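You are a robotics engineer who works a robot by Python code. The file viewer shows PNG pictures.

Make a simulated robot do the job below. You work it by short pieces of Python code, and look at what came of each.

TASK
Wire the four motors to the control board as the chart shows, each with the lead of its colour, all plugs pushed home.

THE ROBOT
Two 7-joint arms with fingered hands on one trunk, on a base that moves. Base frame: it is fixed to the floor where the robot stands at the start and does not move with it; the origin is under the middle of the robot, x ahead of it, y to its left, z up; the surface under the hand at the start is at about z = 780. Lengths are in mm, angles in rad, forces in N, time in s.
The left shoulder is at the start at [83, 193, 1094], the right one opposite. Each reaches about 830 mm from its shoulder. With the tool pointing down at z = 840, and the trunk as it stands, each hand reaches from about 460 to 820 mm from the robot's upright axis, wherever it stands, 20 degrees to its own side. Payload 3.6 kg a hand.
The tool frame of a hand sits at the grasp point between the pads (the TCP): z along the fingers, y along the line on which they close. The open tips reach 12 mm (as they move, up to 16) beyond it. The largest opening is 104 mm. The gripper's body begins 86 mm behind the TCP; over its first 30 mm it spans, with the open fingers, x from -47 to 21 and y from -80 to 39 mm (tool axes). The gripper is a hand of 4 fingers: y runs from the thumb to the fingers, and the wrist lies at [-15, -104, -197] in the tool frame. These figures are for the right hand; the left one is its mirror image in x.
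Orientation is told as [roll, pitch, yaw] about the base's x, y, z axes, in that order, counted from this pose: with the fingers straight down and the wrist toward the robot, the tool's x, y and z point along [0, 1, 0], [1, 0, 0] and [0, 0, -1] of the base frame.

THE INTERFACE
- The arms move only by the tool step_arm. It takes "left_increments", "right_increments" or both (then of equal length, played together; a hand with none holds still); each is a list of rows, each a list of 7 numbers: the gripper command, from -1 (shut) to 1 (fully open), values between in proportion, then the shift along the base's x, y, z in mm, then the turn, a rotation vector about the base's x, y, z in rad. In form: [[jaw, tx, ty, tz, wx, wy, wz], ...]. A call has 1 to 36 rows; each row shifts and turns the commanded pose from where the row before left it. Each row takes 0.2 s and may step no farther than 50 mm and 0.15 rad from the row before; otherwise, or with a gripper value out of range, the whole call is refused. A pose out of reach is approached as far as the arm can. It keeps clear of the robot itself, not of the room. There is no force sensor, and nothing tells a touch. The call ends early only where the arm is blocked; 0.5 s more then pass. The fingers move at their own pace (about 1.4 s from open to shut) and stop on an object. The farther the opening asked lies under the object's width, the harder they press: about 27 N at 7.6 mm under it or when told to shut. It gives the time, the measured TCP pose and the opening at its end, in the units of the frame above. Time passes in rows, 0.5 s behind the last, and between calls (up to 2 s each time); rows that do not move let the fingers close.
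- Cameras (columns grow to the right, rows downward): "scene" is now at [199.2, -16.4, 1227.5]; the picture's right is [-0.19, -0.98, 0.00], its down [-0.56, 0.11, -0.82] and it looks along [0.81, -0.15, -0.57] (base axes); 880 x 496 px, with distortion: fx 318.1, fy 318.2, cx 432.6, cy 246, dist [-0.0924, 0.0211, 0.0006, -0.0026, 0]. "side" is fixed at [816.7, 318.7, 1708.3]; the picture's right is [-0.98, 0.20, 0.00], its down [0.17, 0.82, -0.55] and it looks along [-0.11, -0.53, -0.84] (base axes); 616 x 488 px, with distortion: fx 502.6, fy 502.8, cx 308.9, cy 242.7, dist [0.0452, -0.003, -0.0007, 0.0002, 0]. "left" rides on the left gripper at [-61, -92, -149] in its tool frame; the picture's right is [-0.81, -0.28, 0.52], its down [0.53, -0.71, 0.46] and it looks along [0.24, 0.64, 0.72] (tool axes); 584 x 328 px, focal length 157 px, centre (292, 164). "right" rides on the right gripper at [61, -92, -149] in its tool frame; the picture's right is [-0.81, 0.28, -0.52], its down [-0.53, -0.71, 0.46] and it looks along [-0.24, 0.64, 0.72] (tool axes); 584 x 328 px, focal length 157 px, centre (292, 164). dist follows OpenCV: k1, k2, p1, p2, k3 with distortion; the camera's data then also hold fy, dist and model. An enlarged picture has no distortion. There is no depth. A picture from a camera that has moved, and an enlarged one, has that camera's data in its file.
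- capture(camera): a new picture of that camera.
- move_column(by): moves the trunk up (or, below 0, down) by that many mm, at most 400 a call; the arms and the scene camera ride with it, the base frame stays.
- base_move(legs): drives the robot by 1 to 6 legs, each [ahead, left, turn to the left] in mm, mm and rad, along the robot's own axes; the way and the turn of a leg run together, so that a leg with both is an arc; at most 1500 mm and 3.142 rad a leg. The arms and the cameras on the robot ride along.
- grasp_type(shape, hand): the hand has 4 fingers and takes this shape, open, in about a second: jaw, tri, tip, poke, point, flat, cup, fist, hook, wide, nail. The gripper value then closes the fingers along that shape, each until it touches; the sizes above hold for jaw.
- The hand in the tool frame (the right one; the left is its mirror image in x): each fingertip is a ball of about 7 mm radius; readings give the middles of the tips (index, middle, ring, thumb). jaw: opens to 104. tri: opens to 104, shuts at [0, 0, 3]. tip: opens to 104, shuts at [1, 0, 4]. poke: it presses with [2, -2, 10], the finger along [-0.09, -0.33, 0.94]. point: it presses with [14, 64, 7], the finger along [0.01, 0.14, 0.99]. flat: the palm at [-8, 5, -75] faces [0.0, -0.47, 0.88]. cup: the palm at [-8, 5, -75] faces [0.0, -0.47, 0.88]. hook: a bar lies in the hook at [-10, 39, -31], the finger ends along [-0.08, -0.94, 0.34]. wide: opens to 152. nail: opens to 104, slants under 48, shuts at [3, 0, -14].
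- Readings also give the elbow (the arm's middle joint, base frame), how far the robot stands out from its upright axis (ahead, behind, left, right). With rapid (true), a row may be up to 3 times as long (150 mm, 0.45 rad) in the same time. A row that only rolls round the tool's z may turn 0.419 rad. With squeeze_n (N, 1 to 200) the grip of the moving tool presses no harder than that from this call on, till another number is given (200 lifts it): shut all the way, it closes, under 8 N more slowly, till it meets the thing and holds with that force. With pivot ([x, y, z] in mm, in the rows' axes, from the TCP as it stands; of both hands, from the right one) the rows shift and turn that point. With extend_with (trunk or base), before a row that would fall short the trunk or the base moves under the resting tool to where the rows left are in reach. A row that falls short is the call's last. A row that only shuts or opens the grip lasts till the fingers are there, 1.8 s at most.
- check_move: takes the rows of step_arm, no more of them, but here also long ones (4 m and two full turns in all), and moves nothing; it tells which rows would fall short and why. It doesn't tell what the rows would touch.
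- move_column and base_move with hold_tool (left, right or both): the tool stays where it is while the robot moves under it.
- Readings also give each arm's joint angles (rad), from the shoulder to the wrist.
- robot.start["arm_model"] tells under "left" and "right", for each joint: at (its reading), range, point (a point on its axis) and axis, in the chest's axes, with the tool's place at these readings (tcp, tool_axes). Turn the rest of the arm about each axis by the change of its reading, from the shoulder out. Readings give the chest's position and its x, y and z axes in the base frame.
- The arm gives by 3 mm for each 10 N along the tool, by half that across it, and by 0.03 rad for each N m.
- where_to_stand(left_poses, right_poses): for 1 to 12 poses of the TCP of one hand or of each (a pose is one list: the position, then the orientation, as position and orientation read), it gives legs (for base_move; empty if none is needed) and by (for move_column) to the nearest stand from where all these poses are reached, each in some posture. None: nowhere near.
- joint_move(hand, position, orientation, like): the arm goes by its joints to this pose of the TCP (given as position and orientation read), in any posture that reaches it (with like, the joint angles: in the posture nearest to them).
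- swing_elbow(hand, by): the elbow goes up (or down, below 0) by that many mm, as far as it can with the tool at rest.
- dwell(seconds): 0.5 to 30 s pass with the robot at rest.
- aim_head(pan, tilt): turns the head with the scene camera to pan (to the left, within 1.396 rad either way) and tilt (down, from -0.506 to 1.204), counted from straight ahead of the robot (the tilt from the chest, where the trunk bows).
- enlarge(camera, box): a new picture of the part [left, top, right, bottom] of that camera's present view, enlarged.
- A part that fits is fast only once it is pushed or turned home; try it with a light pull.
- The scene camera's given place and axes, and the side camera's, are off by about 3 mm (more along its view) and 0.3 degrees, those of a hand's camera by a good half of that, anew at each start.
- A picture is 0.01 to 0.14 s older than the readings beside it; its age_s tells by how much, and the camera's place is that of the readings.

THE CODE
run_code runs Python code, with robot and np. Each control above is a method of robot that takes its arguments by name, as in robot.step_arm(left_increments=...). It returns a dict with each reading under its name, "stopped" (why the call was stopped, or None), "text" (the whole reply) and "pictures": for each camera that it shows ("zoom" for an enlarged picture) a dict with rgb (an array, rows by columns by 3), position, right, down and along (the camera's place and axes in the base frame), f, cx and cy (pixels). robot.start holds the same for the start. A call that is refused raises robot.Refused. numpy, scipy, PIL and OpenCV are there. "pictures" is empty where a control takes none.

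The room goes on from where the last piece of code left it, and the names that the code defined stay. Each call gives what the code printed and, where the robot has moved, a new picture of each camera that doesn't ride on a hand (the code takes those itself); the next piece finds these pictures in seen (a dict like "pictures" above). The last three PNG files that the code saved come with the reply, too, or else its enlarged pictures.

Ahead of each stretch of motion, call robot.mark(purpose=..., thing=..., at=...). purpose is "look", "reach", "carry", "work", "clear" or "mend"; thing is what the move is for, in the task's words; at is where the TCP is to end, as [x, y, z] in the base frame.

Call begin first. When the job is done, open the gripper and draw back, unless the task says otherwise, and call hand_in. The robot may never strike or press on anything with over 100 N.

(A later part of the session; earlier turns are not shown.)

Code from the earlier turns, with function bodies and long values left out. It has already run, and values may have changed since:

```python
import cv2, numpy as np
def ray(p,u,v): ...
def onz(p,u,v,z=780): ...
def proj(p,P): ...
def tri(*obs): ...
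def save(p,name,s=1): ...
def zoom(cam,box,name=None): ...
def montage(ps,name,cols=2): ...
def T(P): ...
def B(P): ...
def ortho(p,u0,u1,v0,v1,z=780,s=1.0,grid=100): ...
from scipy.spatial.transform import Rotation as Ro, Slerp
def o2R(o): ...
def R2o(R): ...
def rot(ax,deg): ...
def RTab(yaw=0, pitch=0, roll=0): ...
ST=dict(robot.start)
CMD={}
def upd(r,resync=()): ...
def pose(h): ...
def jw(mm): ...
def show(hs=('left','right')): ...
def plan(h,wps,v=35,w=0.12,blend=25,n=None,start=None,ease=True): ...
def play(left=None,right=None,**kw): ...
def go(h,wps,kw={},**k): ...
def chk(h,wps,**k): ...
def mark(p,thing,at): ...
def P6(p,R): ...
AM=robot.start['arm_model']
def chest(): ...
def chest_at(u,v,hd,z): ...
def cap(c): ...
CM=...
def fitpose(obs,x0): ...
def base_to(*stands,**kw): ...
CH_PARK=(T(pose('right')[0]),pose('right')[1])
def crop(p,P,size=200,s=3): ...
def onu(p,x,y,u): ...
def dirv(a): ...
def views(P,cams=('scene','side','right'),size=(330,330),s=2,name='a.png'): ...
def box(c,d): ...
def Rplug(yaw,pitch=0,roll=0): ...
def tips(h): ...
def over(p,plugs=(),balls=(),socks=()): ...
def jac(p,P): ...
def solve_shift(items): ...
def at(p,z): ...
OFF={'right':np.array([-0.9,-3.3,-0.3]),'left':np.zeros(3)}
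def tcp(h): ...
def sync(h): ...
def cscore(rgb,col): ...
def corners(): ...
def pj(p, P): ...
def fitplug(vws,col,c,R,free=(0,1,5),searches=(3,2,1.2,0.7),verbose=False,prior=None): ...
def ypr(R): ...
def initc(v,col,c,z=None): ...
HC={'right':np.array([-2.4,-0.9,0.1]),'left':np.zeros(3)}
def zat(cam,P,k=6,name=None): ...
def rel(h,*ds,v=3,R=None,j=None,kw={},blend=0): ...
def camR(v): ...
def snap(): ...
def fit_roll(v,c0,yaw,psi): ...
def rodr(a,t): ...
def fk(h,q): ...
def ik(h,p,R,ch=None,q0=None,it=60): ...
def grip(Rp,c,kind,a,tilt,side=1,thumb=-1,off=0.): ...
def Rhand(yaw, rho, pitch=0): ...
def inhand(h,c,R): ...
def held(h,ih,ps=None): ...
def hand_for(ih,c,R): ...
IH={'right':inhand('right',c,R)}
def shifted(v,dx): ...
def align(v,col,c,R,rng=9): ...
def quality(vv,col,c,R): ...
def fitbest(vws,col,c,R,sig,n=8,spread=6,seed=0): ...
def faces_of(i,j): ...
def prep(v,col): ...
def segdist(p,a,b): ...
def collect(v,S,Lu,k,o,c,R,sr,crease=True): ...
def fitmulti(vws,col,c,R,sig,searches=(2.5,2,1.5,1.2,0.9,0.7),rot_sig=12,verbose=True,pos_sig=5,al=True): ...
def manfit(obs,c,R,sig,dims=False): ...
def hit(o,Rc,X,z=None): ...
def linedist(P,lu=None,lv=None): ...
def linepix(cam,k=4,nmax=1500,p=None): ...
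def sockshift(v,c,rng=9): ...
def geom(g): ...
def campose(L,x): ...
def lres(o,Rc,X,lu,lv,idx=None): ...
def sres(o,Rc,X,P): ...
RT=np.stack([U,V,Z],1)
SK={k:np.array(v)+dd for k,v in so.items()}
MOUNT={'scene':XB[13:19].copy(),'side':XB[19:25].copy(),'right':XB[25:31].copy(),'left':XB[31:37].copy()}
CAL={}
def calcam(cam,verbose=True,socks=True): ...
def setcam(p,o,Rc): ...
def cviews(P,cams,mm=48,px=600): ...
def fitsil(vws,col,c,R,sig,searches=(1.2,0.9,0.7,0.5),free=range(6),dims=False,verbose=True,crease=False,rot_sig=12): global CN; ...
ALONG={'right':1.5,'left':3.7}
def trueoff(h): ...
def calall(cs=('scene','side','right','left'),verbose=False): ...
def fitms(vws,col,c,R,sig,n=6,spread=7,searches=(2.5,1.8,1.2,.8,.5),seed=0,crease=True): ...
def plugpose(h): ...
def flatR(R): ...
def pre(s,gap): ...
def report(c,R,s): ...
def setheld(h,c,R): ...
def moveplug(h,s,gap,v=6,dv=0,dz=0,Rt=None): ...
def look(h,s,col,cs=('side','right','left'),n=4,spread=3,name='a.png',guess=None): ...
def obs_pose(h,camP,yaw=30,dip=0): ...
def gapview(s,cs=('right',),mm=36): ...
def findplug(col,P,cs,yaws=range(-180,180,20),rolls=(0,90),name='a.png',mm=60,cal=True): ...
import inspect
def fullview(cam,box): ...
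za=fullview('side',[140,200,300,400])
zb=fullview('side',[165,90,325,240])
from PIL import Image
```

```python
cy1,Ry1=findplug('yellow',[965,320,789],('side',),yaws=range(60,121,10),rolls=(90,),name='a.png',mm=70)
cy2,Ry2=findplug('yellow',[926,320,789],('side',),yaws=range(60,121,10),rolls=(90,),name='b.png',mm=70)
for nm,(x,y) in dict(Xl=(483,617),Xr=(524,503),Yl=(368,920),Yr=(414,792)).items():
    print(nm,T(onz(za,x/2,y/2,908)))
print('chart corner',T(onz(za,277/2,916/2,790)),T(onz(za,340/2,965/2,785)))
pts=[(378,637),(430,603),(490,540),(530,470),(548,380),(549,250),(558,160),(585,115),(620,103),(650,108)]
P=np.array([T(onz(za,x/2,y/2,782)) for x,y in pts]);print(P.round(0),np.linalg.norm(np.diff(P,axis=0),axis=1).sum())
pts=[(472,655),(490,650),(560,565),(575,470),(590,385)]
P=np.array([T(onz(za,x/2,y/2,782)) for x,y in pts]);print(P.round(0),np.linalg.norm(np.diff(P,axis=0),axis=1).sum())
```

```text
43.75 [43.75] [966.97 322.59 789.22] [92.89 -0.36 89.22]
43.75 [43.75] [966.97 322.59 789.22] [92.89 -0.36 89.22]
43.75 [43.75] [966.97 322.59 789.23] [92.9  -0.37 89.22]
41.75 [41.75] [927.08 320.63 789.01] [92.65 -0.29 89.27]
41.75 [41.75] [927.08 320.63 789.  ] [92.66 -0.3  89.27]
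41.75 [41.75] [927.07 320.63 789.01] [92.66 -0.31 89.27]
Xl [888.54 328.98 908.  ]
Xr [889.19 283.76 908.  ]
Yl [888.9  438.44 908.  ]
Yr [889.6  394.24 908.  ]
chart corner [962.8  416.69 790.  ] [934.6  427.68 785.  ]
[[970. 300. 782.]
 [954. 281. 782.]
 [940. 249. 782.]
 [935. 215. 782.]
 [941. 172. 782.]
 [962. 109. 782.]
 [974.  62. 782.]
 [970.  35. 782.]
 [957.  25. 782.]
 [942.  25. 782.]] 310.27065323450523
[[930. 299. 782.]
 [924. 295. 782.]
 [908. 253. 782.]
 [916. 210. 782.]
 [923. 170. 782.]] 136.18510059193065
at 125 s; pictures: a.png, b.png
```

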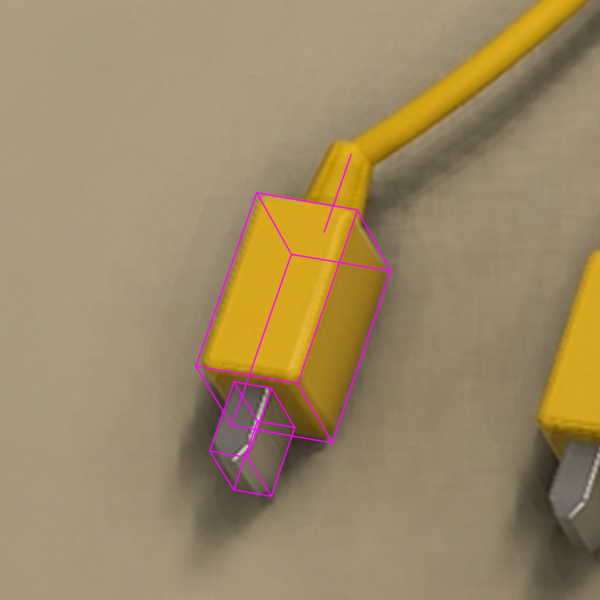

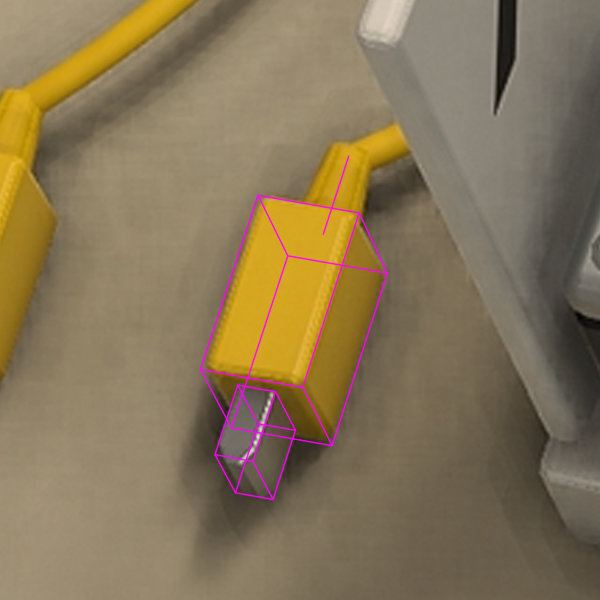

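```python
def toolortho(h,cam,plane='x',val=-15,yr=(-200,90),zr=(-290,30),s=3):
    p,R=pose(h);p=p+B(OFF[h]);Pc=T(p+R@np.array([val if plane=='x' else 0,-50,-120]))
    q=proj(cap(cam),B(Pc))[0];z=setcam(zoom(cam,[int(q[0]-110),int(q[1]-90),int(q[0]+110),int(q[1]+90)]),*CAL[cam][:2])
    ys=np.arange(*yr,1/s);zs=np.arange(*zr,1/s);Y,Z=np.meshgrid(ys,zs)
    P=np.stack([np.full(Y.size,val),Y.ravel(),Z.ravel()],1);uv=pj(z,T(p+P@R.T))[0].astype(np.float32)
    im=cv2.remap(z['rgb'],uv[:,0].reshape(Y.shape),uv[:,1].reshape(Y.shape),cv2.INTER_CUBIC).copy()
    for y in range(-200,90,20): cv2.line(im,(int((y-yr[0])*s),0),(int((y-yr[0])*s),im.shape[0]),(0,255,255) if y%100 else (255,0,0),1);cv2.putText(im,str(y),(int((y-yr[0])*s),12),0,0.4,(255,255,255),1)
    for y in range(-280,30,20): cv2.line(im,(0,int((y-zr[0])*s)),(im.shape[1],int((y-zr[0])*s)),(0,255,255) if y%100 else (255,0,0),1);cv2.putText(im,str(y),(0,int((y-zr[0])*s)),0,0.4,(255,255,255),1)
    return im
print(T(pose('right')[1].T).round(2), np.array(ST['right_fingertips']))
montage([toolortho('right','side',val=-10)],'a.png',1)
print(CM if not callable(CM) else '', CH_PARK)
calcam('scene');zs=fullview('scene',[180,0,420,270]);save(zs,'b.png')
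```

```text
[[-0.05 -0.02 -1.  ]
 [-0.42  0.91  0.  ]
 [ 0.9   0.42 -0.05]] [[ -0.3  17.    4.3]
 [ -7.6  -4.  -47.6]
 [-24.8  -7.  -56.1]
 [  0.3 -18.1   3.1]]
{'TL': [88, 207, 344.3], 'TR': [88, -207, 344.3], 'BL': [8.7, 207, 60.2], 'BR': [8.7, -207, 60.2], 'FL': [0, 207, 3], 'FR': [0, -207, 3], 'KL': [127, 207, 3], 'KR': [127, -207, 3]} (array([1003.21,  638.06, 1097.5 ]), array([[ 0.31,  0.92, -0.22],
       [ 0.95, -0.29,  0.14],
       [ 0.07, -0.26, -0.96]]))
scene d [ 0.1  -0.21 -0.12 -0.02 -0.01  0.  ] shift [-2.07  3.8   5.01] n 3409 [('bY', 0.27), ('bZ', 0.39), ('bE', 0.38), ('mY', 0.35)]
at 125 s; pictures: a.png, b.png
```

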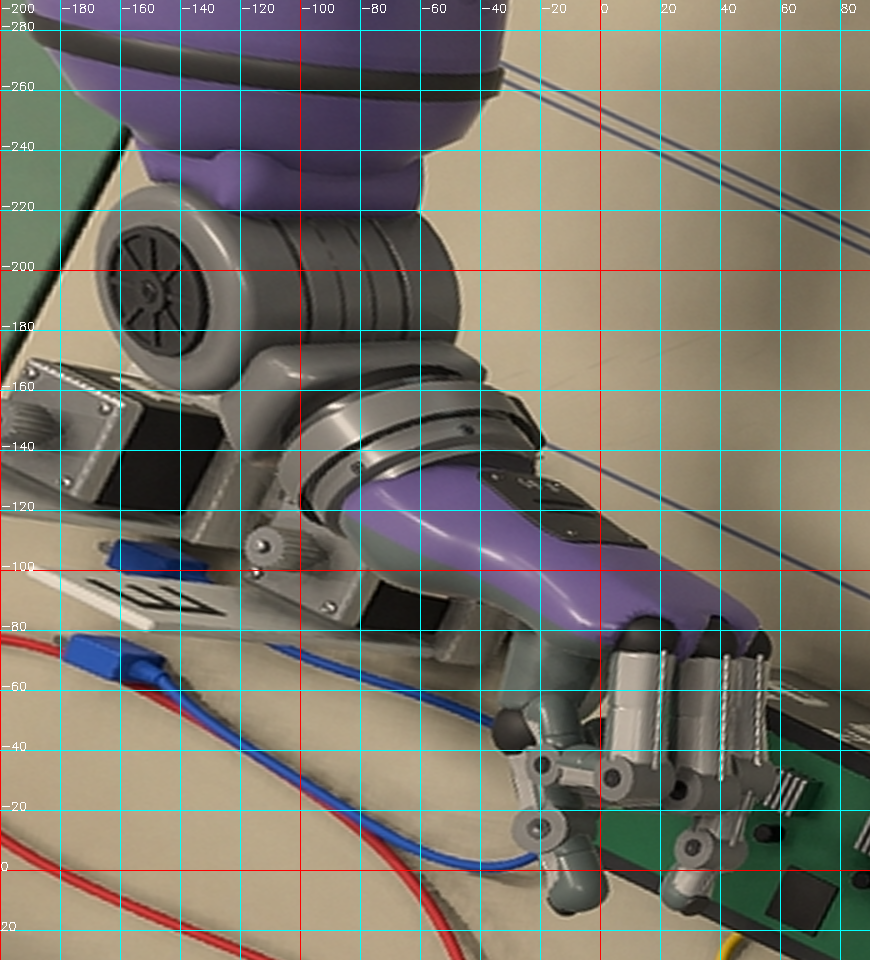

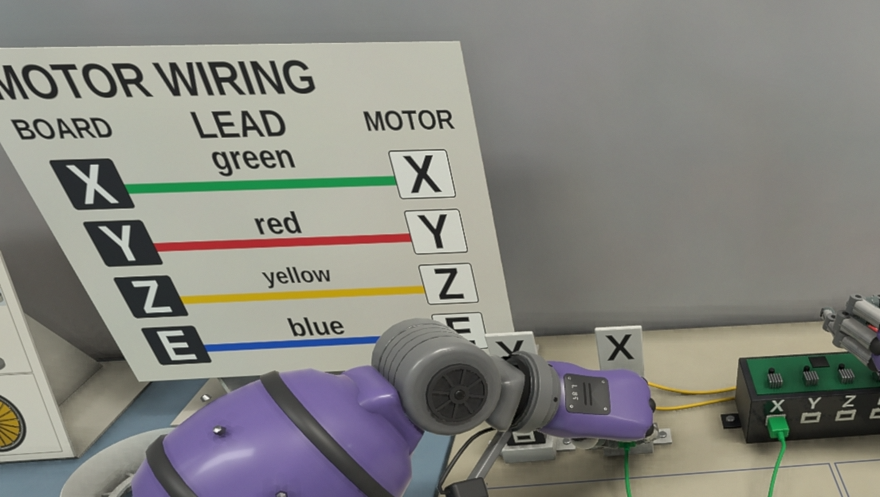

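```python
sd=setcam(cap('side'),*CAL['side'][:2])
cP,cR,res=fitpose([(zs,CM['TR'],461,41),(zs,CM['BL'],138,381),(za,CM['BR'],277/2,916/2),(sd,CM['TR'],30,306)],np.r_[920,635,780,0,0,0.])
print(cP,ypr(cR),res.round(1));print({k:(cP+cR@np.array(m,float)).round(0).tolist() for k,m in CM.items()})
# ball model of the right hand (tool frame), mirrored for the left
def handballs(h,op=22):
    b=[]
    def seg(a,c,r,n=4):
        for t in np.linspace(0,1,n): b.append([*(np.array(a)*(1-t)+np.array(c)*t),r])
    o=op/2+7
    seg([0,o,4],[2,o+12,-14],8);seg([2,o+12,-14],[4,o+18,-40],9);seg([4,o+18,-40],[8,30,-78],10)
    seg([0,-o,3],[0,-o-8,-16],9);seg([0,-o-8,-16],[2,-34,-48],10);seg([2,-34,-48],[2,-22,-78],14)
    for x in(-11,-31): seg([x,28,-30],[x,28,-78],10);seg([x,28,-30],[x,-5,-48],9)
    for x in(-31,-13,5): seg([x,22,-85],[x,-20,-105],16);seg([x,-20,-105],[x,-62,-120],20)
    b.append([-15,-66,-142,40]);b.append([-15,-80,-160,42]);b.append([-15,-104,-197,58]);seg([20,-80,-150],[61,-92,-149],10);b.append([64,-101,-160,24])
    b=np.array(b,float)
    if h=='left': b[:,0]*=-1
    return b
def boxd(P,c,half,R=np.eye(3)):
    q=abs((P-c)@R)-half;return np.linalg.norm(np.maximum(q,0),axis=1)+np.minimum(q.max(1),0)
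def panel(cP,cR):
    a=np.array(CM['BR'],float);t=np.array(CM['TR'],float);a[1]=t[1]=0;d=t-a;L=np.linalg.norm(d);d/=L
    return cP+cR@((a+t)/2),np.array([4,207,L/2]),cR@np.stack([np.cross([0,1,0],d),[0,1,0],d],1)
OB={'board':(np.array([880,83,820]),np.array([40,87,40]),np.eye(3)),'wall':(np.array([1190,0,1000]),np.array([100,2000,1000]),np.eye(3)),'table':(np.array([790,0,730]),np.array([300,2000,50]),np.eye(3))}
for k in 'XYEZ':
    v=SK['m'+k][1];OB['lab'+k]=(np.array([889,v-1,844]),np.array([2.5,24,64]),np.eye(3));OB['mot'+k]=(np.array([864,v,815]),np.array([23,25,40]),np.eye(3))
OB['chart']=panel(cP,cR);OB['chartbase']=(cP+cR@np.array([63,0,30]),np.array([64,207,30]),cR)
def clear(h,p,R,op=22,n=4,skip=('table',),ikr=None):
    b=handballs(h,op);P=np.array(p)+b[:,:3]@(RT.T@R).T;r=b[:,3]
    if ikr is not None:
        w,e=ikr['wrist'],ikr['elbow'];d=(e-w)/np.linalg.norm(e-w);P=np.vstack([P,[w+d*x for x in(90,130,180)]]);r=np.r_[r,80,82,60]
    out=sorted((round(float((boxd(P,*o)-r).min())),k) for k,o in OB.items() if k not in skip);return out[:n]
Rp=Rplug(92.9,0,90);print(Rp.round(2))
ch=chest_at(290,230,0,1101)
for tilt in(15,10,5):
  for lean in(0,6,12):
    Rl=rot([0,1,0],lean)@Rp
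    p,R=grip(Rl,cy1,'T',5.8,tilt,1,-1,off=1.4);k=ik('left',p,R,ch)
    print(tilt,lean,(RT.T@R)[:,1].round(2),clear('left',p,R,ikr=k),k['err'],k['marg'],k['q'].round(2),k['elbow'].round(0))
```

```text
[932.64 635.91 785.99] [0.15 0.23 0.18] [-1.1  1.1 -0.3 -0.7  0.1 -0.9 -0.1 -0.3]
{'TL': [1021.0, 842.0, 1131.0], 'TR': [1023.0, 428.0, 1129.0], 'BL': [941.0, 843.0, 847.0], 'BR': [942.0, 429.0, 845.0], 'FL': [932.0, 843.0, 790.0], 'FR': [933.0, 429.0, 788.0], 'KL': [1059.0, 843.0, 789.0], 'KR': [1060.0, 429.0, 788.0]}
[[-0.05 -0.    1.  ]
 [ 1.   -0.    0.05]
 [ 0.    1.    0.  ]]
15 0 [1.   0.05 0.  ] [(-14, 'labY'), (4, 'labX'), (24, 'chart'), (30, 'motY')] 0.0 0.86 [ 1.51  0.46 -0.85  1.38  0.68 -1.15  0.8 ] [616. 540. 934.]
15 6 [ 0.99  0.05 -0.1 ] [(-3, 'labY'), (14, 'labX'), (23, 'chart'), (35, 'chartbase')] 0.0 0.82 [ 1.61  0.44 -0.93  1.26  0.81 -1.19  0.78] [631. 534. 955.]
15 12 [ 0.98  0.05 -0.21] [(11, 'labY'), (22, 'chart'), (26, 'labX'), (34, 'chartbase')] 0.0 0.78 [ 1.7   0.4  -1.    1.13  0.94 -1.22  0.73] [645. 522. 975.]
10 0 [1.   0.05 0.  ] [(-3, 'labX'), (-2, 'labY'), (31, 'motX'), (32, 'chart')] 0.0 0.8 [ 1.55  0.43 -0.9   1.37  0.63 -1.21  0.81] [623. 533. 940.]
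10 6 [ 0.99  0.05 -0.1 ] [(7, 'labY'), (10, 'labX'), (32, 'chart'), (37, 'motX')] 0.0 0.77 [ 1.64  0.41 -0.98  1.25  0.77 -1.23  0.79] [638. 526. 962.]
10 12 [ 0.98  0.05 -0.21] [(19, 'labY'), (22, 'labX'), (32, 'chart'), (42, 'chartbase')] 0.0 0.74 [ 1.73  0.38 -1.05  1.11  0.9  -1.26  0.73] [651. 514. 982.]
5 0 [1.   0.05 0.  ] [(-6, 'labX'), (9, 'labY'), (32, 'motX'), (41, 'chart')] 0.0 0.75 [ 1.58  0.41 -0.94  1.36  0.58 -1.26  0.82] [630. 525. 945.]
5 6 [ 0.99  0.05 -0.1 ] [(6, 'labX'), (17, 'labY'), (37, 'motX'), (41, 'chart')] 0.0 0.73 [ 1.68  0.39 -1.03  1.23  0.73 -1.28  0.79] [644. 517. 969.]
5 12 [ 0.98  0.05 -0.21] [(18, 'labX'), (28, 'labY'), (41, 'chart'), (43, 'motX')] 0.0 0.7 [ 1.76  0.34 -1.1   1.09  0.86 -1.3   0.73] [657. 503. 989.]
at 125 s; pictures: none, as the robot has not moved
```

```python
def rpath(h,poses,ch,q0=None,nm=''):
    q=q0;prev=None
    for i,(p,R) in enumerate(poses):
        if prev is not None:
            sl=Slerp([0,1],Ro.from_matrix([prev[1],R]))
            for t in(.25,.5,.75): q=ik(h,prev[0]*(1-t)+np.array(p)*t,sl(t).as_matrix(),ch,q,it=20)['q']
        k=ik(h,p,R,ch,q);q=k['q'];prev=(np.array(p,float),R)
        print(nm,i,np.round(p),'err',k['err'],'marg',k['marg'],q.round(2),'elb',k['elbow'].round(0),'wr',k['wrist'].round(0),clear(h,p,R,ikr=k,n=2))
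    return q
gY=grip(rot([0,1,0],12)@Rp,cy1+[0,0,1.2],'T',5.8,13,1,-1,off=1.4)
def Tg(c,R,tilt=13): return grip(R,np.array(c,float),'T',5.8,tilt,1,-1,off=1.4)
for b in((216,293),(285,250)):
    ch=chest_at(*b,0,1101);print(b)
    rpath('left',[gY,Tg([955,280,1000],Rplug(80,-10,90)),Tg([940,240,1250],Rplug(55,-50,90)),Tg([915,225,1460],Rplug(35,-85,90)),Tg([770,222,1480],Rplug(25,-85,90))],ch)
print(np.array(AM['left']['range']))
ch=chest_at(216,-60,0,1101)
rpath('left',[Tg([770,-131,1480],Rplug(25,-85,90)),Tg([770,-200,1440],Rplug(10,-80,90)),Tg([700,-110,1200],Rplug(15,-35,65)),Tg([720,-37,940],Rplug(25,0,35))],ch,[1.2,.3,-1,1,0,0,0])
Rh=Rplug(25,0,35);HP=np.array([720,-37,940.])
gi=grip(Rh,HP,'W',-3,42,1,-1,off=-1.2)
qq=rpath('right',[gi,grip(np.eye(3),pre('bZ',0),'W',-3,42,1,-1,off=-1.2)],ch,[1.6,.6,-1,1.6,1,-.8,-.9],'R')
rpath('right',[grip(Rplug(ya,0,0),np.array([760,-190,786.]),'W',-3,32,1,-1) for ya in(0,-30,-60,-90)],ch,qq,'R pick')
for bv in(-60,-150,-230): rpath('right',[grip(np.eye(3),pre('mZ',0),'W',-3,32,1,-1)],chest_at(216,bv,0,1101),qq,'R mZ')
```

```text
(216, 293)
 0 [968. 329. 795.] err 19.3 marg 0.25 [ 1.91 -0.07 -0.9   0.28  0.85 -1.04  0.43] elb [ 602.  442. 1034.] wr [883. 381. 998.] [(15, 'labY'), (25, 'labX')]
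 1 [ 956.  286. 1006.] err 772.9 marg 0.08 [ 2.3  -0.24  0.99  0.28  2.78 -1.92 -2.8 ] elb [ 600.  436. 1153.] wr [ 879.  412. 1225.] [(89, 'wall'), (97, 'labX')]
 2 [ 940.  240. 1258.] err 329.3 marg 0.0 [ 2.94 -0.4   2.57  0.28  2.86 -1.61 -0.45] elb [ 521.  378. 1281.] wr [ 745.  294. 1445.] [(113, 'wall'), (226, 'chart')]
 3 [ 911.  222. 1467.] err 276.0 marg 0.0 [ 2.97 -0.4   2.57  0.28  2.86 -1.07 -0.97] elb [ 515.  378. 1288.] wr [ 734.  294. 1458.] [(157, 'wall'), (380, 'chart')]
 4 [ 766.  220. 1487.] err 442.2 marg 0.0 [ 2.97 -0.4   2.57  0.34  2.86 -1.84 -1.68] elb [ 515.  378. 1288.] wr [ 744.  303. 1448.] [(305, 'wall'), (369, 'chart')]
(285, 250)
 0 [968. 329. 795.] err 0.0 marg 0.74 [ 1.73  0.34 -1.03  1.07  0.91 -1.23  0.75] elb [649. 522. 981.] wr [ 902.  383. 1002.] [(15, 'labY'), (25, 'labX')]
 1 [ 956.  286. 1006.] err 0.0 marg 0.63 [ 2.19  0.36 -1.26  1.28  1.12 -1.37  0.73] elb [ 667.  527. 1112.] wr [ 857.  329. 1202.] [(89, 'wall'), (97, 'labX')]
 2 [ 940.  240. 1258.] err 0.0 marg 0.27 [ 2.68 -0.13 -1.16  0.62  0.97 -1.57 -0.17] elb [ 623.  376. 1257.] wr [ 793.  213. 1425.] [(113, 'wall'), (226, 'chart')]
 3 [ 911.  222. 1467.] err 70.9 marg 0.0 [ 2.97 -0.39 -0.85  0.03  0.72 -1.2  -0.96] elb [ 543.  303. 1308.] wr [ 738.  206. 1499.] [(157, 'wall'), (393, 'chart')]
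 4 [ 766.  220. 1487.] err 713.7 marg 0.0 [ 2.97  0.42 -1.02  0.03  0.46 -1.12 -3.  ] elb [ 556.  548. 1316.] wr [ 738.  682. 1497.] [(305, 'wall'), (377, 'chart')]
[[-1.15  2.97]
 [-0.4   2.57]
 [-2.57  2.57]
 [ 0.03  2.51]
 [-2.86  2.86]
 [-2.01  2.01]
 [-3.    3.  ]]
 0 [ 766. -133. 1487.] err 17.1 marg 0.0 [ 2.97 -0.26 -0.72  0.56  0.71 -1.48 -0.85] elb [ 483.   33. 1322.] wr [ 568. -115. 1555.] [(305, 'wall'), (571, 'labE')]
 1 [ 766. -201. 1447.] err 0.0 marg 0.04 [ 2.93 -0.25 -0.79  0.63  1.   -1.37 -0.86] elb [ 494.   35. 1313.] wr [ 575. -128. 1538.] [(309, 'wall'), (542, 'labZ')]
 2 [ 702. -107. 1208.] err 0.0 marg 0.71 [ 2.24  0.45 -0.79  1.75  1.62 -1.3  -0.25] elb [ 584.  249. 1137.] wr [ 633.   55. 1345.] [(336, 'labE'), (360, 'labZ')]
 3 [724. -30. 943.] err 0.0 marg 0.69 [ 0.98  0.45 -0.21  1.83  1.86 -1.04 -0.84] elb [436. 262. 841.] wr [687. 189. 966.] [(129, 'board'), (154, 'motX')]
R 0 [715. -40. 941.] err 0.0 marg 0.59 [ 1.2   0.58 -0.55  1.93  1.8  -0.92 -1.35] elb [ 474. -412.  886.] wr [ 680. -250. 1010.] [(135, 'board'), (145, 'motE')]
R 1 [815.  64. 817.] err 0.0 marg 0.63 [ 1.58  0.23 -1.19  1.58  0.65 -0.9  -0.55] elb [ 564. -296.  932.] wr [694. -41. 974.] [(12, 'board'), (135, 'motE')]
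R pick 0 [ 755. -190.  789.] err 0.0 marg 0.58 [ 1.42  0.97 -1.07  1.93  1.27 -0.77 -0.95] elb [ 455. -495.  969.] wr [ 663. -294.  964.] [(66, 'motE'), (77, 'motZ')]
R pick 1 [ 756. -187.  789.] err 0.0 marg 0.42 [ 1.31  0.84 -1.    2.1   0.55 -1.06 -0.09] elb [ 461. -469.  934.] wr [ 624. -232.  964.] [(52, 'motE'), (75, 'motZ')]
R pick 2 [ 757. -186.  789.] err 0.0 marg 0.46 [ 1.51  0.67 -1.25  2.06  0.28 -1.51  0.53] elb [ 512. -426.  941.] wr [ 621. -158.  964.] [(46, 'motE'), (61, 'motZ')]
R pick 3 [ 760. -185.  789.] err 0.0 marg 0.31 [ 2.04  0.44 -1.85  1.83  0.66 -1.7   1.3 ] elb [ 589. -361. 1051.] wr [656. -93. 964.] [(35, 'motE'), (51, 'motZ')]
R mZ 0 [ 816. -251.  819.] err 0.0 marg 0.86 [ 1.49  0.94 -0.95  1.66  1.56 -0.9  -1.29] elb [ 468. -491.  980.] wr [ 724. -355.  994.] [(6, 'motZ'), (49, 'motE')]
R mZ 0 [ 816. -251.  819.] err 0.0 marg 0.8 [ 1.57  0.78 -1.07  1.71  1.33 -0.87 -1.  ] elb [ 506. -544.  971.] wr [ 724. -355.  994.] [(6, 'motZ'), (49, 'motE')]
R mZ 0 [ 816. -251.  819.] err 0.0 marg 0.82 [ 1.61  0.59 -1.12  1.69  1.14 -0.9  -0.8 ] elb [ 538. -575.  960.] wr [ 724. -355.  994.] [(6, 'motZ'), (49, 'motE')]
at 125 s; pictures: none, as the robot has not moved
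```

```python
ch=chest_at(285,250,0,1101)
q=rpath('left',[gY,Tg([955,295,1000],Rplug(88,0,80)),Tg([945,260,1250],Rplug(80,-10,35)),Tg([925,250,1440],Rplug(75,-15,0)),Tg([790,245,1450],Rplug(70,-15,0))],ch)
ch=chest_at(216,-100,0,1101)
q=rpath('left',[Tg([721,-105,1450],Rplug(70,-15,0)),Tg([780,-190,1410],Rplug(60,-15,0)),Tg([710,-130,1200],Rplug(40,-10,20)),Tg([720,-77,940],Rplug(25,0,35))],ch,q)
```

```text
0 [968. 329. 795.] err 0.0 marg 0.74 [ 1.73  0.34 -1.03  1.07  0.91 -1.23  0.75] elb [649. 522. 981.] wr [ 902.  383. 1002.] [(15, 'labY'), (25, 'labX')]
 1 [ 954.  302. 1005.] err 0.0 marg 0.73 [ 2.04  0.53 -1.15  1.56  0.93 -1.28  1.  ] elb [ 649.  576. 1073.] wr [ 821.  365. 1173.] [(71, 'chart'), (93, 'labX')]
 2 [ 942.  267. 1254.] err 0.0 marg 0.77 [ 2.1   0.45 -0.83  1.74  0.52 -1.11  0.72] elb [ 657.  559. 1096.] wr [ 740.  357. 1287.] [(127, 'wall'), (200, 'chart')]
 3 [ 922.  258. 1442.] err 0.0 marg 0.73 [ 2.17  0.33 -0.62  1.5   0.59 -0.52  0.27] elb [ 666.  529. 1122.] wr [ 761.  388. 1356.] [(155, 'wall'), (242, 'chart')]
 4 [ 787.  253. 1452.] err 0.0 marg 0.59 [ 2.16  0.39 -0.5   1.93  0.59 -0.86  0.44] elb [ 659.  549. 1121.] wr [ 639.  396. 1366.] [(289, 'wall'), (309, 'chart')]
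 0 [ 718.  -97. 1452.] err 0.0 marg 0.59 [ 2.16  0.39 -0.5   1.93  0.59 -0.86  0.44] elb [ 591.  199. 1121.] wr [ 570.   46. 1366.] [(358, 'wall'), (377, 'board')]
 1 [ 779. -182. 1412.] err 0.0 marg 0.67 [ 2.1   0.26 -0.66  1.68  0.61 -0.5   0.38] elb [ 604.  157. 1099.] wr [ 657.  -15. 1326.] [(298, 'wall'), (330, 'board')]
 2 [ 712. -122. 1203.] err 0.0 marg 0.37 [ 1.77  0.8  -0.78  2.14  1.19 -0.32  0.28] elb [ 520.  303. 1024.] wr [ 624.   82. 1180.] [(281, 'board'), (299, 'motX')]
 3 [724. -70. 943.] err 0.0 marg 0.69 [ 0.98  0.45 -0.21  1.83  1.86 -1.04 -0.85] elb [436. 222. 841.] wr [687. 149. 966.] [(128, 'board'), (141, 'motE')]
at 125 s; pictures: none, as the robot has not moved
```

```python
mark('clear','green plug in motor X',[800,310,850])
p,R=CMD['left'];zt=(RT.T@R)[:,2];p0=T(p)+[3.5,0.5,0]
go('left',[(p0,None,None)],v=4)
play(left=[[jw(25),0,0,0,0,0,0]])
mark('reach','yellow lead: outer plug',gY[0])
L=plan('left',[(p0-45*zt,None,None),([790,325,930],Ro.from_matrix([R,gY[1]]).mean([.6,.4]).as_matrix(),None),([835,335,975],gY[1],jw(22))],v=35,w=0.13)
Rr=plan('right',[([800,20,980],None,None),([690,-40,1010],gi[1],jw(28))],v=35,w=0.1)
play(left=L,right=Rr);show()
base_to((285,250,0));show()
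calall(('side','scene','left'))
montage(cviews(SK['mX']+[-12,0,0],('side','scene'),mm=60),'a.png')
```

```text
left T [834.24 334.5  979.2 ] rpy [-12.2   12.2    3.21] w 23.0 err [-0.76 -0.5   4.2 ] [0.16 0.23 0.2 ] elbow [ 599.91  557.62 1028.8 ] q [ 1.87  0.3  -0.79  1.45  0.89 -1.78  0.94]
right T [ 691.68  -42.57 1010.  ] rpy [-42.51 -35.12 115.28] w 24.1 err [ 1.68 -2.57  0.  ] [ 0.29 -0.33 -0.02] elbow [ 372.7  -204.01 1091.9 ] q [ 2.1   1.42 -1.57  1.35 -0.13  1.5   0.94]
base [216.13 292.78] -0.58 chest [ 281.98  293.99 1102.3 ] t 130.5
left T [903.57 298.6  978.2 ] rpy [-12.15  12.15   3.72] w 23.0 err [0. 0. 0.] [0. 0. 0.] elbow [ 663.29  523.99 1029.5 ] q [ 1.87  0.3  -0.79  1.45  0.89 -1.78  0.94]
right T [ 764.88  -81.02 1009.9 ] rpy [-42.63 -35.18 115.79] w 24.1 err [0. 0. 0.] [0. 0. 0.] elbow [ 444.91 -242.68 1090.1 ] q [ 2.1   1.42 -1.57  1.35 -0.13  1.5   0.94]
base [281.66 251.89] 0.4 chest [ 351.63  253.19 1103.1 ] t 131.9
at 132 s; pictures: scene, side, a.png
```

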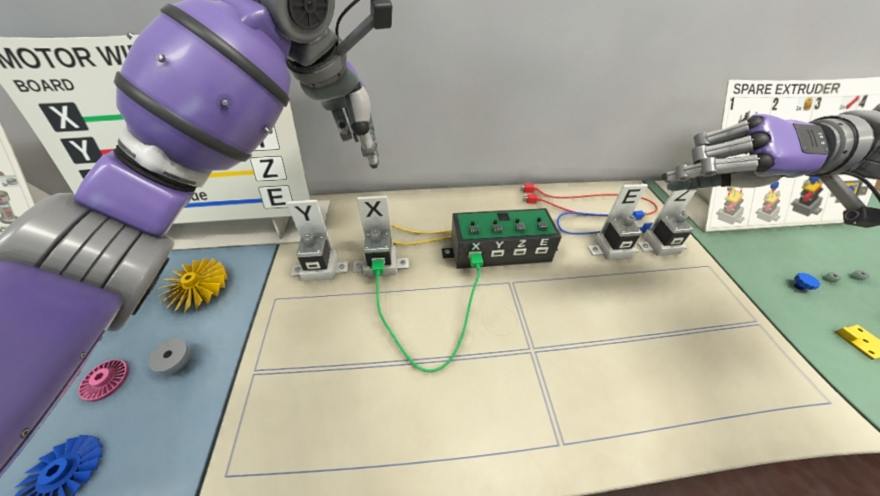

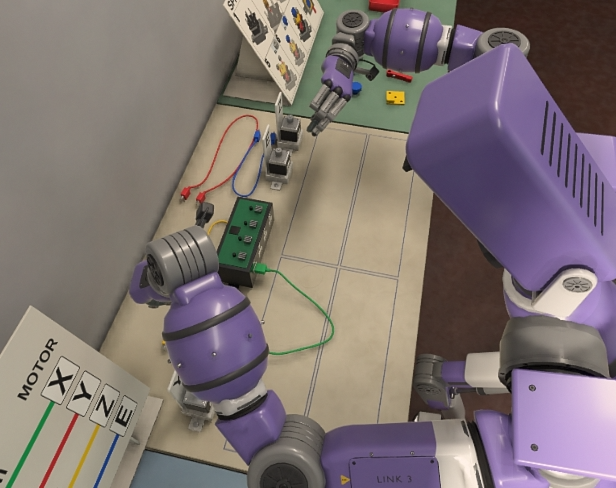

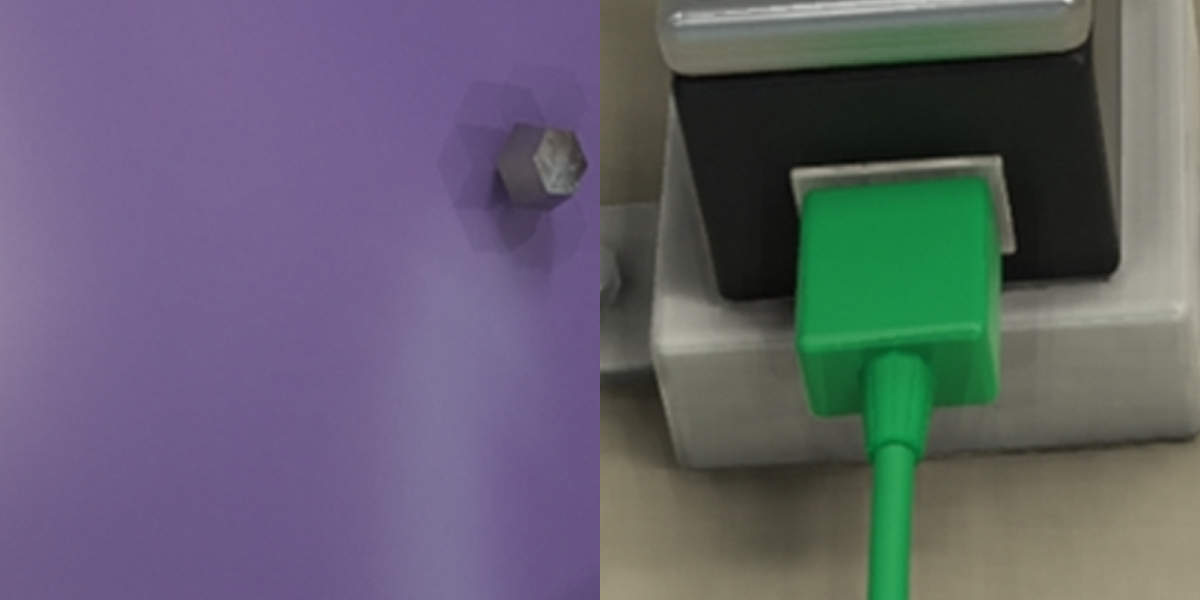

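```python
sync('left')
wp=[(gY[0]+[-8,-8,135],gY[1],None),(gY[0]+[0,0,60],None,None),(gY[0]+[0,0,25],None,None)]
rpath('left',[(w[0],gY[1]) for w in wp],chest())
go('left',wp,v=30);show(['left'])
calall(('side','left','right'))
hv=cviews(cy1,('left','right'),mm=70)
c,R,vv=fitms(hv[:1],'yellow',cy1,Ry1,[.25],n=3,spread=2)
print(tcp('left'),OFF,cy1)
montage([over(v,[(cy1,Ry1)],balls=tips('left')[[0,3]]+OFF['left']) for v in hv],'a.png')
```

```text
0 [960. 321. 930.] err 0.0 marg 0.64 [ 2.06  0.39 -1.24  1.17  1.19 -1.37  0.87] elb [ 665.  541. 1075.] wr [ 894.  375. 1138.] [(40, 'chart'), (46, 'labX')]
 1 [968. 329. 855.] err 0.0 marg 0.79 [ 1.95  0.4  -1.3   1.12  1.15 -1.22  0.85] elb [ 661.  543. 1042.] wr [ 902.  383. 1063.] [(27, 'chart'), (39, 'labX')]
 2 [968. 329. 820.] err 0.0 marg 0.79 [ 1.89  0.39 -1.29  1.1   1.11 -1.17  0.84] elb [ 658.  539. 1023.] wr [ 902.  383. 1028.] [(27, 'chart'), (30, 'labY')]
left T [968.3  329.22 825.3 ] rpy [-12.15  12.03   3.03] w 23.0 err [ 0.6  -0.01  4.82] [0.23 0.06 0.02] elbow [651.04 509.74 975.6 ] q [ 1.68  0.27 -0.83  1.1   0.77 -1.37  0.69]
base [281.97 251.69] 0.4 chest [ 351.68  253.1  1103.1 ] t 134.1
41.75 [41.75] [966.28 319.29 790.07] [92.36  1.3  88.89]
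20.75 [20.75] [966.24 322.66 789.5 ] [93.77 -2.11 89.15]
18.25 [18.25] [966.28 323.83 789.14] [94.1  -4.1  89.28]
[967.39 327.12 824.42] {'right': array([-1.84,  1.78, -1.75]), 'left': array([-0.92, -2.11, -0.88])} [966.97 322.59 789.22]
at 134 s; pictures: scene, side, a.png
```

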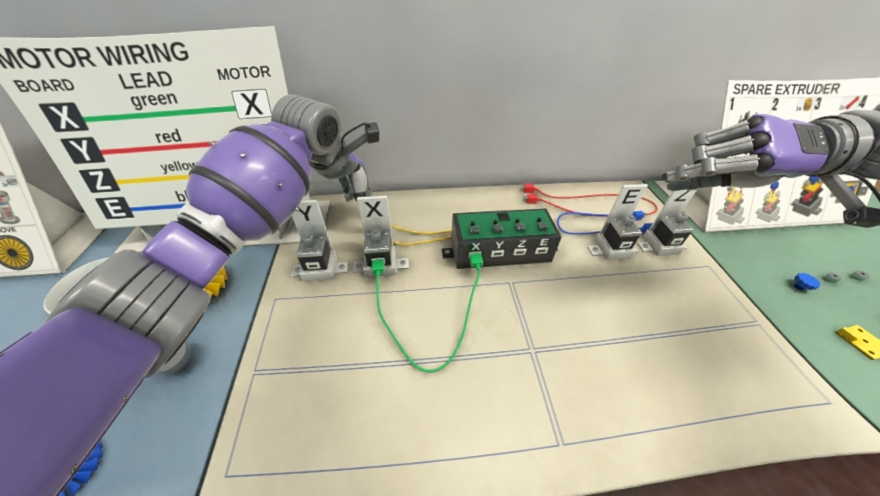

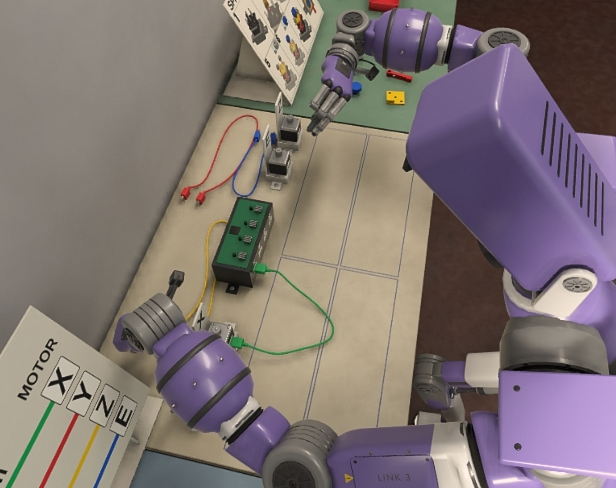

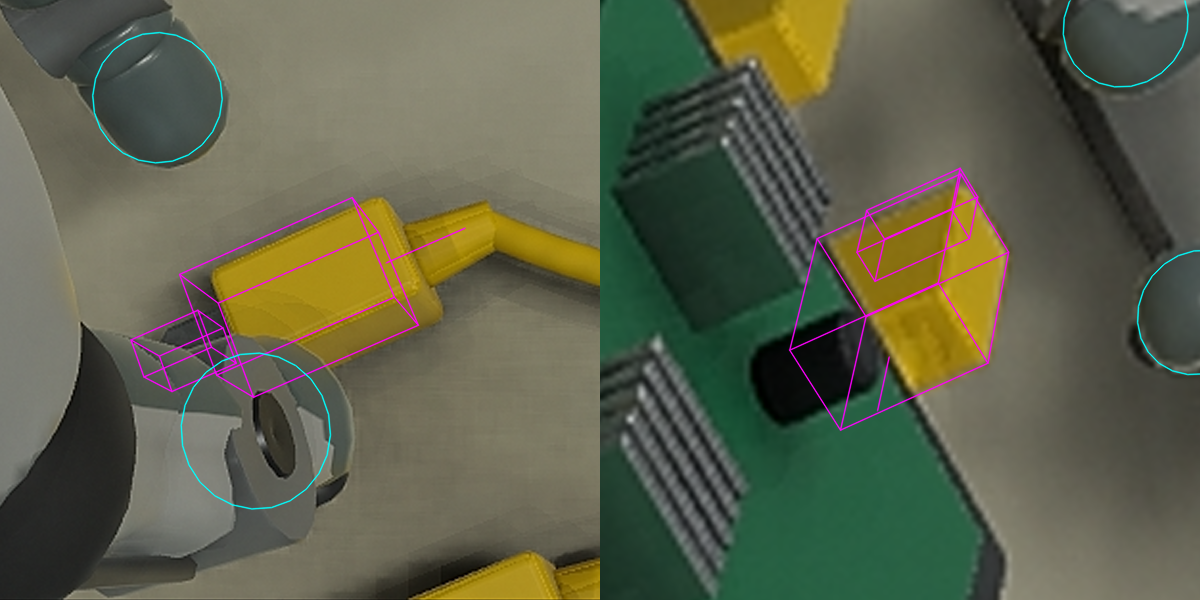

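```python
tgt=gY[0]+[-0.7,-3.3,0]
rel('left',tgt-tcp('left'),v=12);show(['left'])
calall(('side','left','right'));print(tcp('left'),tgt,OFF)
hv=cviews(c,('left','right'),mm=70)
montage([over(v,[(c,R)],balls=tips('left')[[0,3]]+OFF['left']) for v in hv],'a.png')
```

```text
left T [968.24 326.67 795.4 ] rpy [-12.15  12.09   3.09] w 22.9 err [ 0.92 -1.38  3.85] [0.23 0.12 0.08] elbow [646.17 512.05 965.4 ] q [ 1.66  0.28 -0.87  1.07  0.78 -1.31  0.7 ]
base [281.97 251.69] 0.4 chest [ 351.84  251.75 1102.3 ] t 135.5
Traceback (most recent call last):
  File "code97", line 3, in <module>
    calall(('side','left','right'));print(tcp('left'),tgt,OFF)
    ~~~~~~^^^^^^^^^^^^^^^^^^^^^^^^^
  File "code58", line 7, in calall
    calcam(c_,verbose)
    ~~~~~~^^^^^^^^^^^^
  File "code56", line 10, in calcam
    L=linepix(cam);x0=MOUNT[cam].copy()
  File "code54", line 13, in linepix
    X=np.vstack(out);X=X[np.random.RandomState(0).permutation(len(X))]
ValueError: need at least one array to concatenate
at 136 s; pictures: scene, side
```

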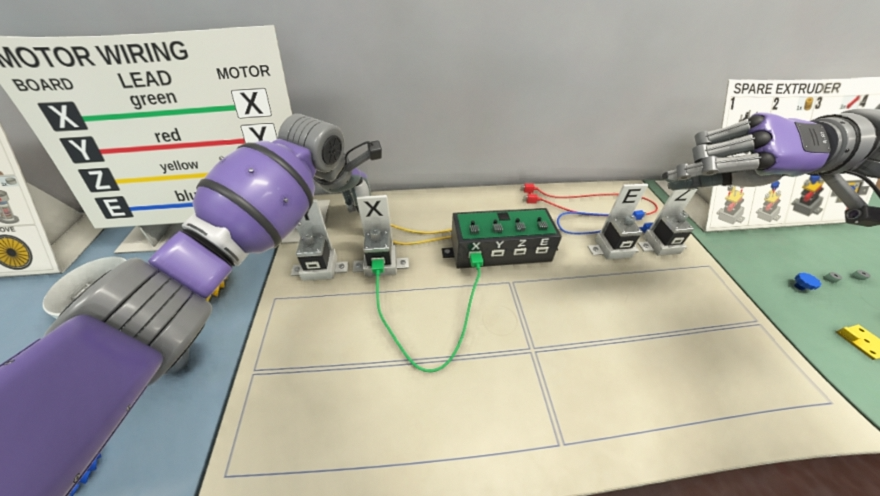

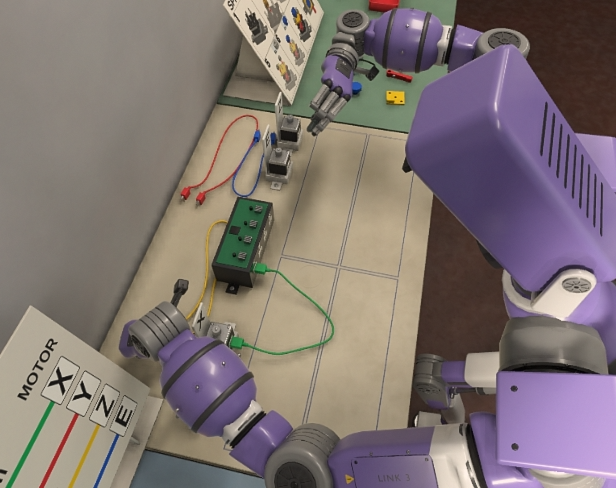

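```python
def nomcal(h):
    p=cap(h);o=T(p['position'])+T(pose(h)[1]@HC[h])+T(p['along'])*ALONG[h]+OFF[h]
    Rc=RT.T@camR(p);U_,_,Vt=np.linalg.svd(Rc);Rc=U_@Vt@cv2.Rodrigues(np.deg2rad(MOUNT[h][3:6]))[0];CAL[h]=(o,Rc,ST['time_s'])
_calall=calall
def calall(cs=('scene','side','right','left'),verbose=False):
    for c_ in cs:
        try: _calall([c_],verbose)
        except ValueError: print('no lines for',c_);nomcal(c_)
calall(('side','left','right'));print(tcp('left'),tgt,OFF)
hv=cviews(c,('left','right'),mm=70)
c,R,vv=fitms(hv[:1],'yellow',c,R,[.25],n=3,spread=2)
montage([over(v,[(c,R)],balls=tips('left')[[0,3]]+OFF['left']) for v in hv],'a.png');print((tips('left')[[0,3]]+OFF['left']-c)@R)
```

```text
no lines for left
[967.32 324.57 794.52] [967.   325.94 795.48] {'right': array([-1.84,  1.8 , -1.86]), 'left': array([-0.92, -2.11, -0.88])}
54.25 [54.25] [967.12 318.41 788.84] [92.16  1.41 89.02]
54.25 [54.25] [967.12 318.41 788.83] [92.15  1.4  89.02]
54.25 [54.25] [967.13 318.42 788.79] [92.15  1.43 89.04]
[[  4.83  -2.01  18.98]
 [  5.06   7.56 -19.16]]
at 136 s; pictures: a.png
```

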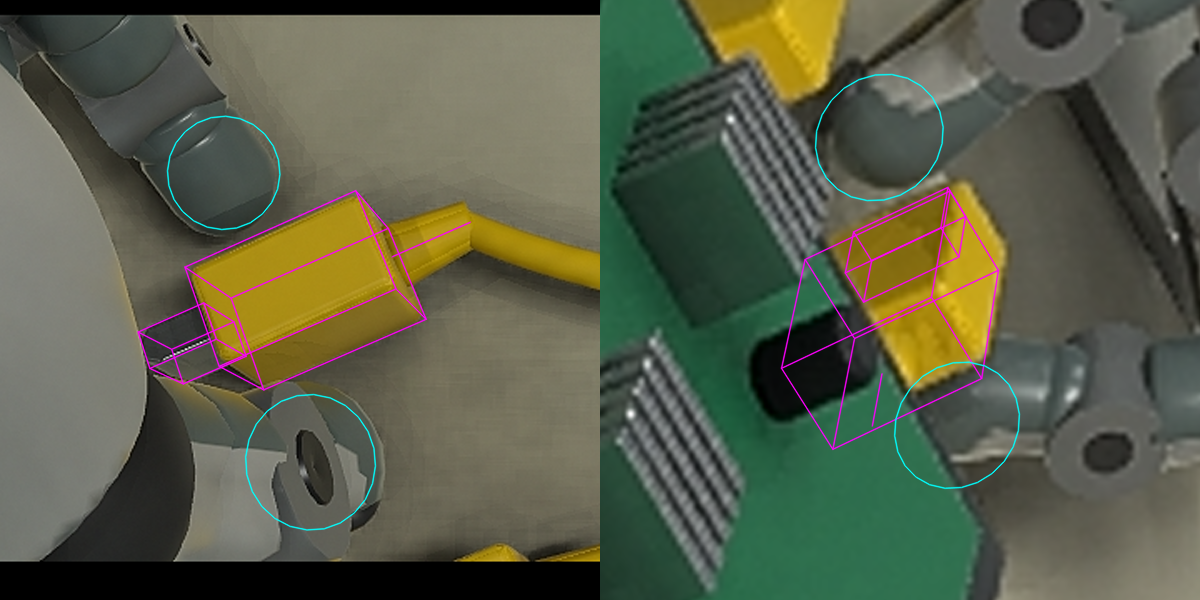

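```python
rel('left',[0,0.9,0],v=3,j=jw(16),kw=dict(squeeze_n=14))
play(left=[[-1,0,0,0,0,0,0]],squeeze_n=14);show(['left'])
nomcal('left');hv=cviews(c,('left',),mm=70)
c,R,vv=fitms(hv[:1],'yellow',c,R,[.25],n=4,spread=4)
montage([over(v,[(c,R)],balls=tips('left')[[0,3]]+OFF['left']) for v in hv],'a.png');print((tips('left')[[0,3]]+OFF['left']-c)@R)
IH['left']=inhand('left',c-OFF['left'],R)
```

```text
left T [968.12 326.95 795.3 ] rpy [-12.15  12.09   3.09] w 16.6 err [ 0.8  -2.01  3.75] [0.23 0.12 0.08] elbow [646.17 512.05 965.4 ] q [ 1.66  0.28 -0.87  1.08  0.78 -1.31  0.7 ]
base [281.97 251.69] 0.4 chest [ 351.89  251.88 1102.3 ] t 137.3
41.25 [41.25] [966.33 317.89 791.18] [88.37  0.66 97.37]
41.25 [41.25] [966.33 317.89 791.16] [88.36  0.67 97.38]
41.25 [41.25] [966.33 317.89 791.17] [88.36  0.66 97.37]
[[  5.04   0.95  11.07]
 [  4.32   3.53 -10.7 ]]
at 137 s; pictures: scene, side, a.png
```

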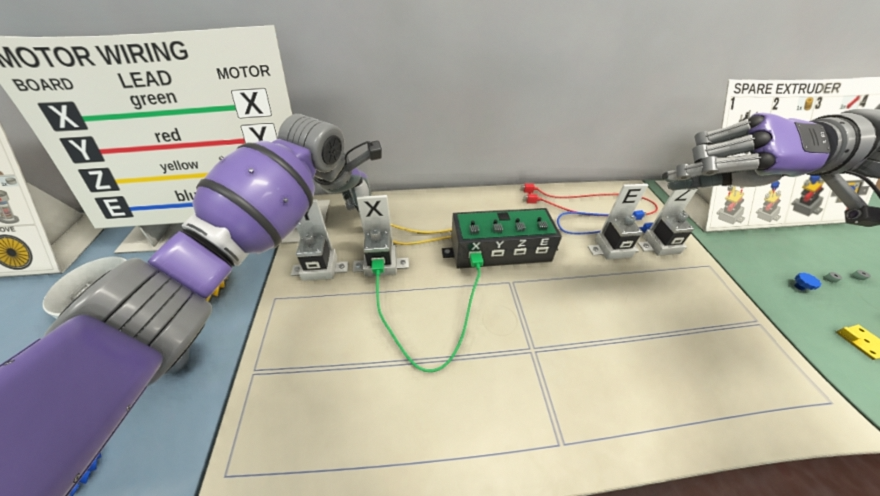

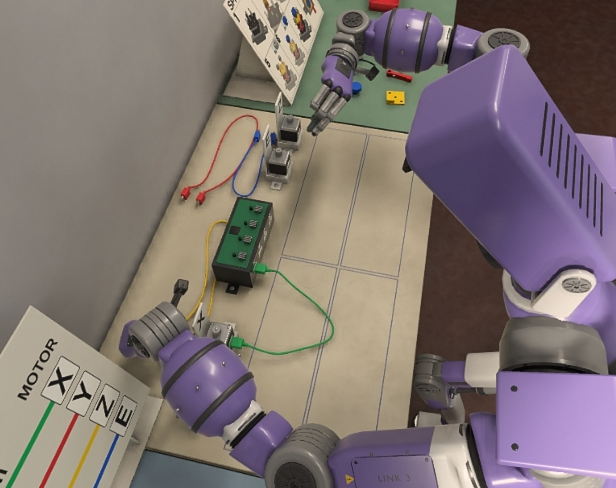

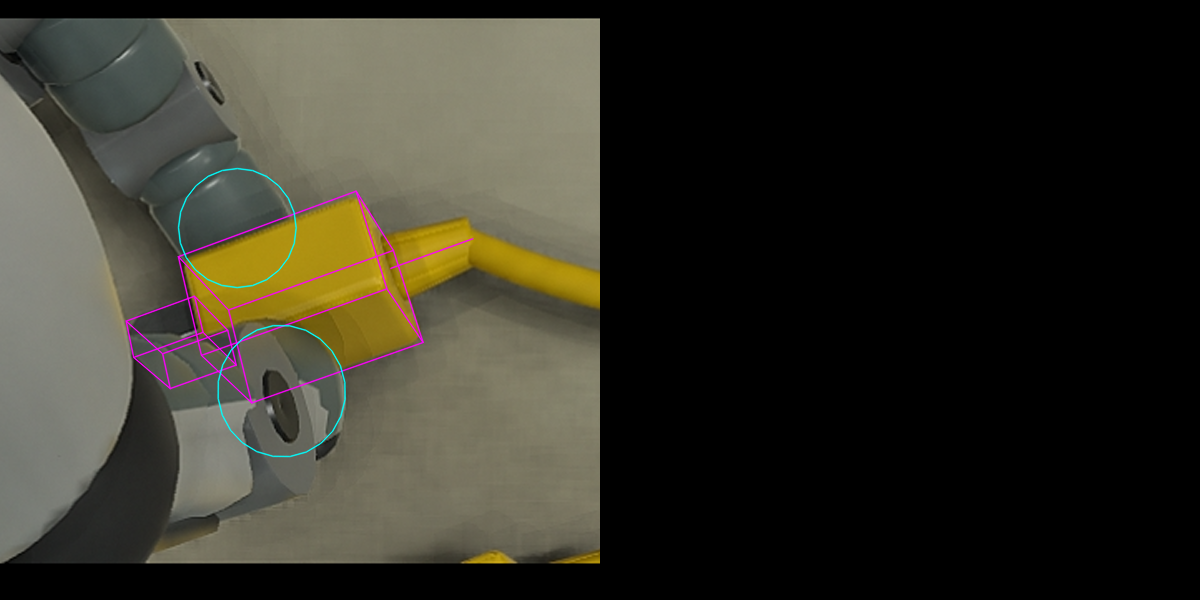

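```python
mark('carry','yellow lead: lift it out from behind the board',[790,245,1450])
def W_(pr,j=None): return (pr[0],pr[1],j)
p0=T(CMD['left'][0])
go('left',[(p0+[0,-3,70],None,None),W_(Tg([955,290,1000],Rplug(88,0,85))),W_(Tg([950,250,1270],Rplug(80,-10,35)))],v=35);show(['left'])
pr=cap('right');save(zoom('side',[120,150,320,420]),'a.png');save(zoom('scene',[280,0,620,290]),'b.png')
```

```text
left T [ 947.99  256.14 1278.  ] rpy [  4.58 -53.63 -24.18] w 13.2 err [ 1.06 -0.54  3.96] [0.33 0.01 0.15] elbow [ 666.08  530.72 1103.  ] q [ 2.11  0.34 -0.75  1.67  0.5  -1.16  0.63]
base [281.97 251.69] 0.4 chest [ 352.81  252.52 1105.1 ] t 141.0
at 142 s; pictures: scene, side, a.png, b.png
```

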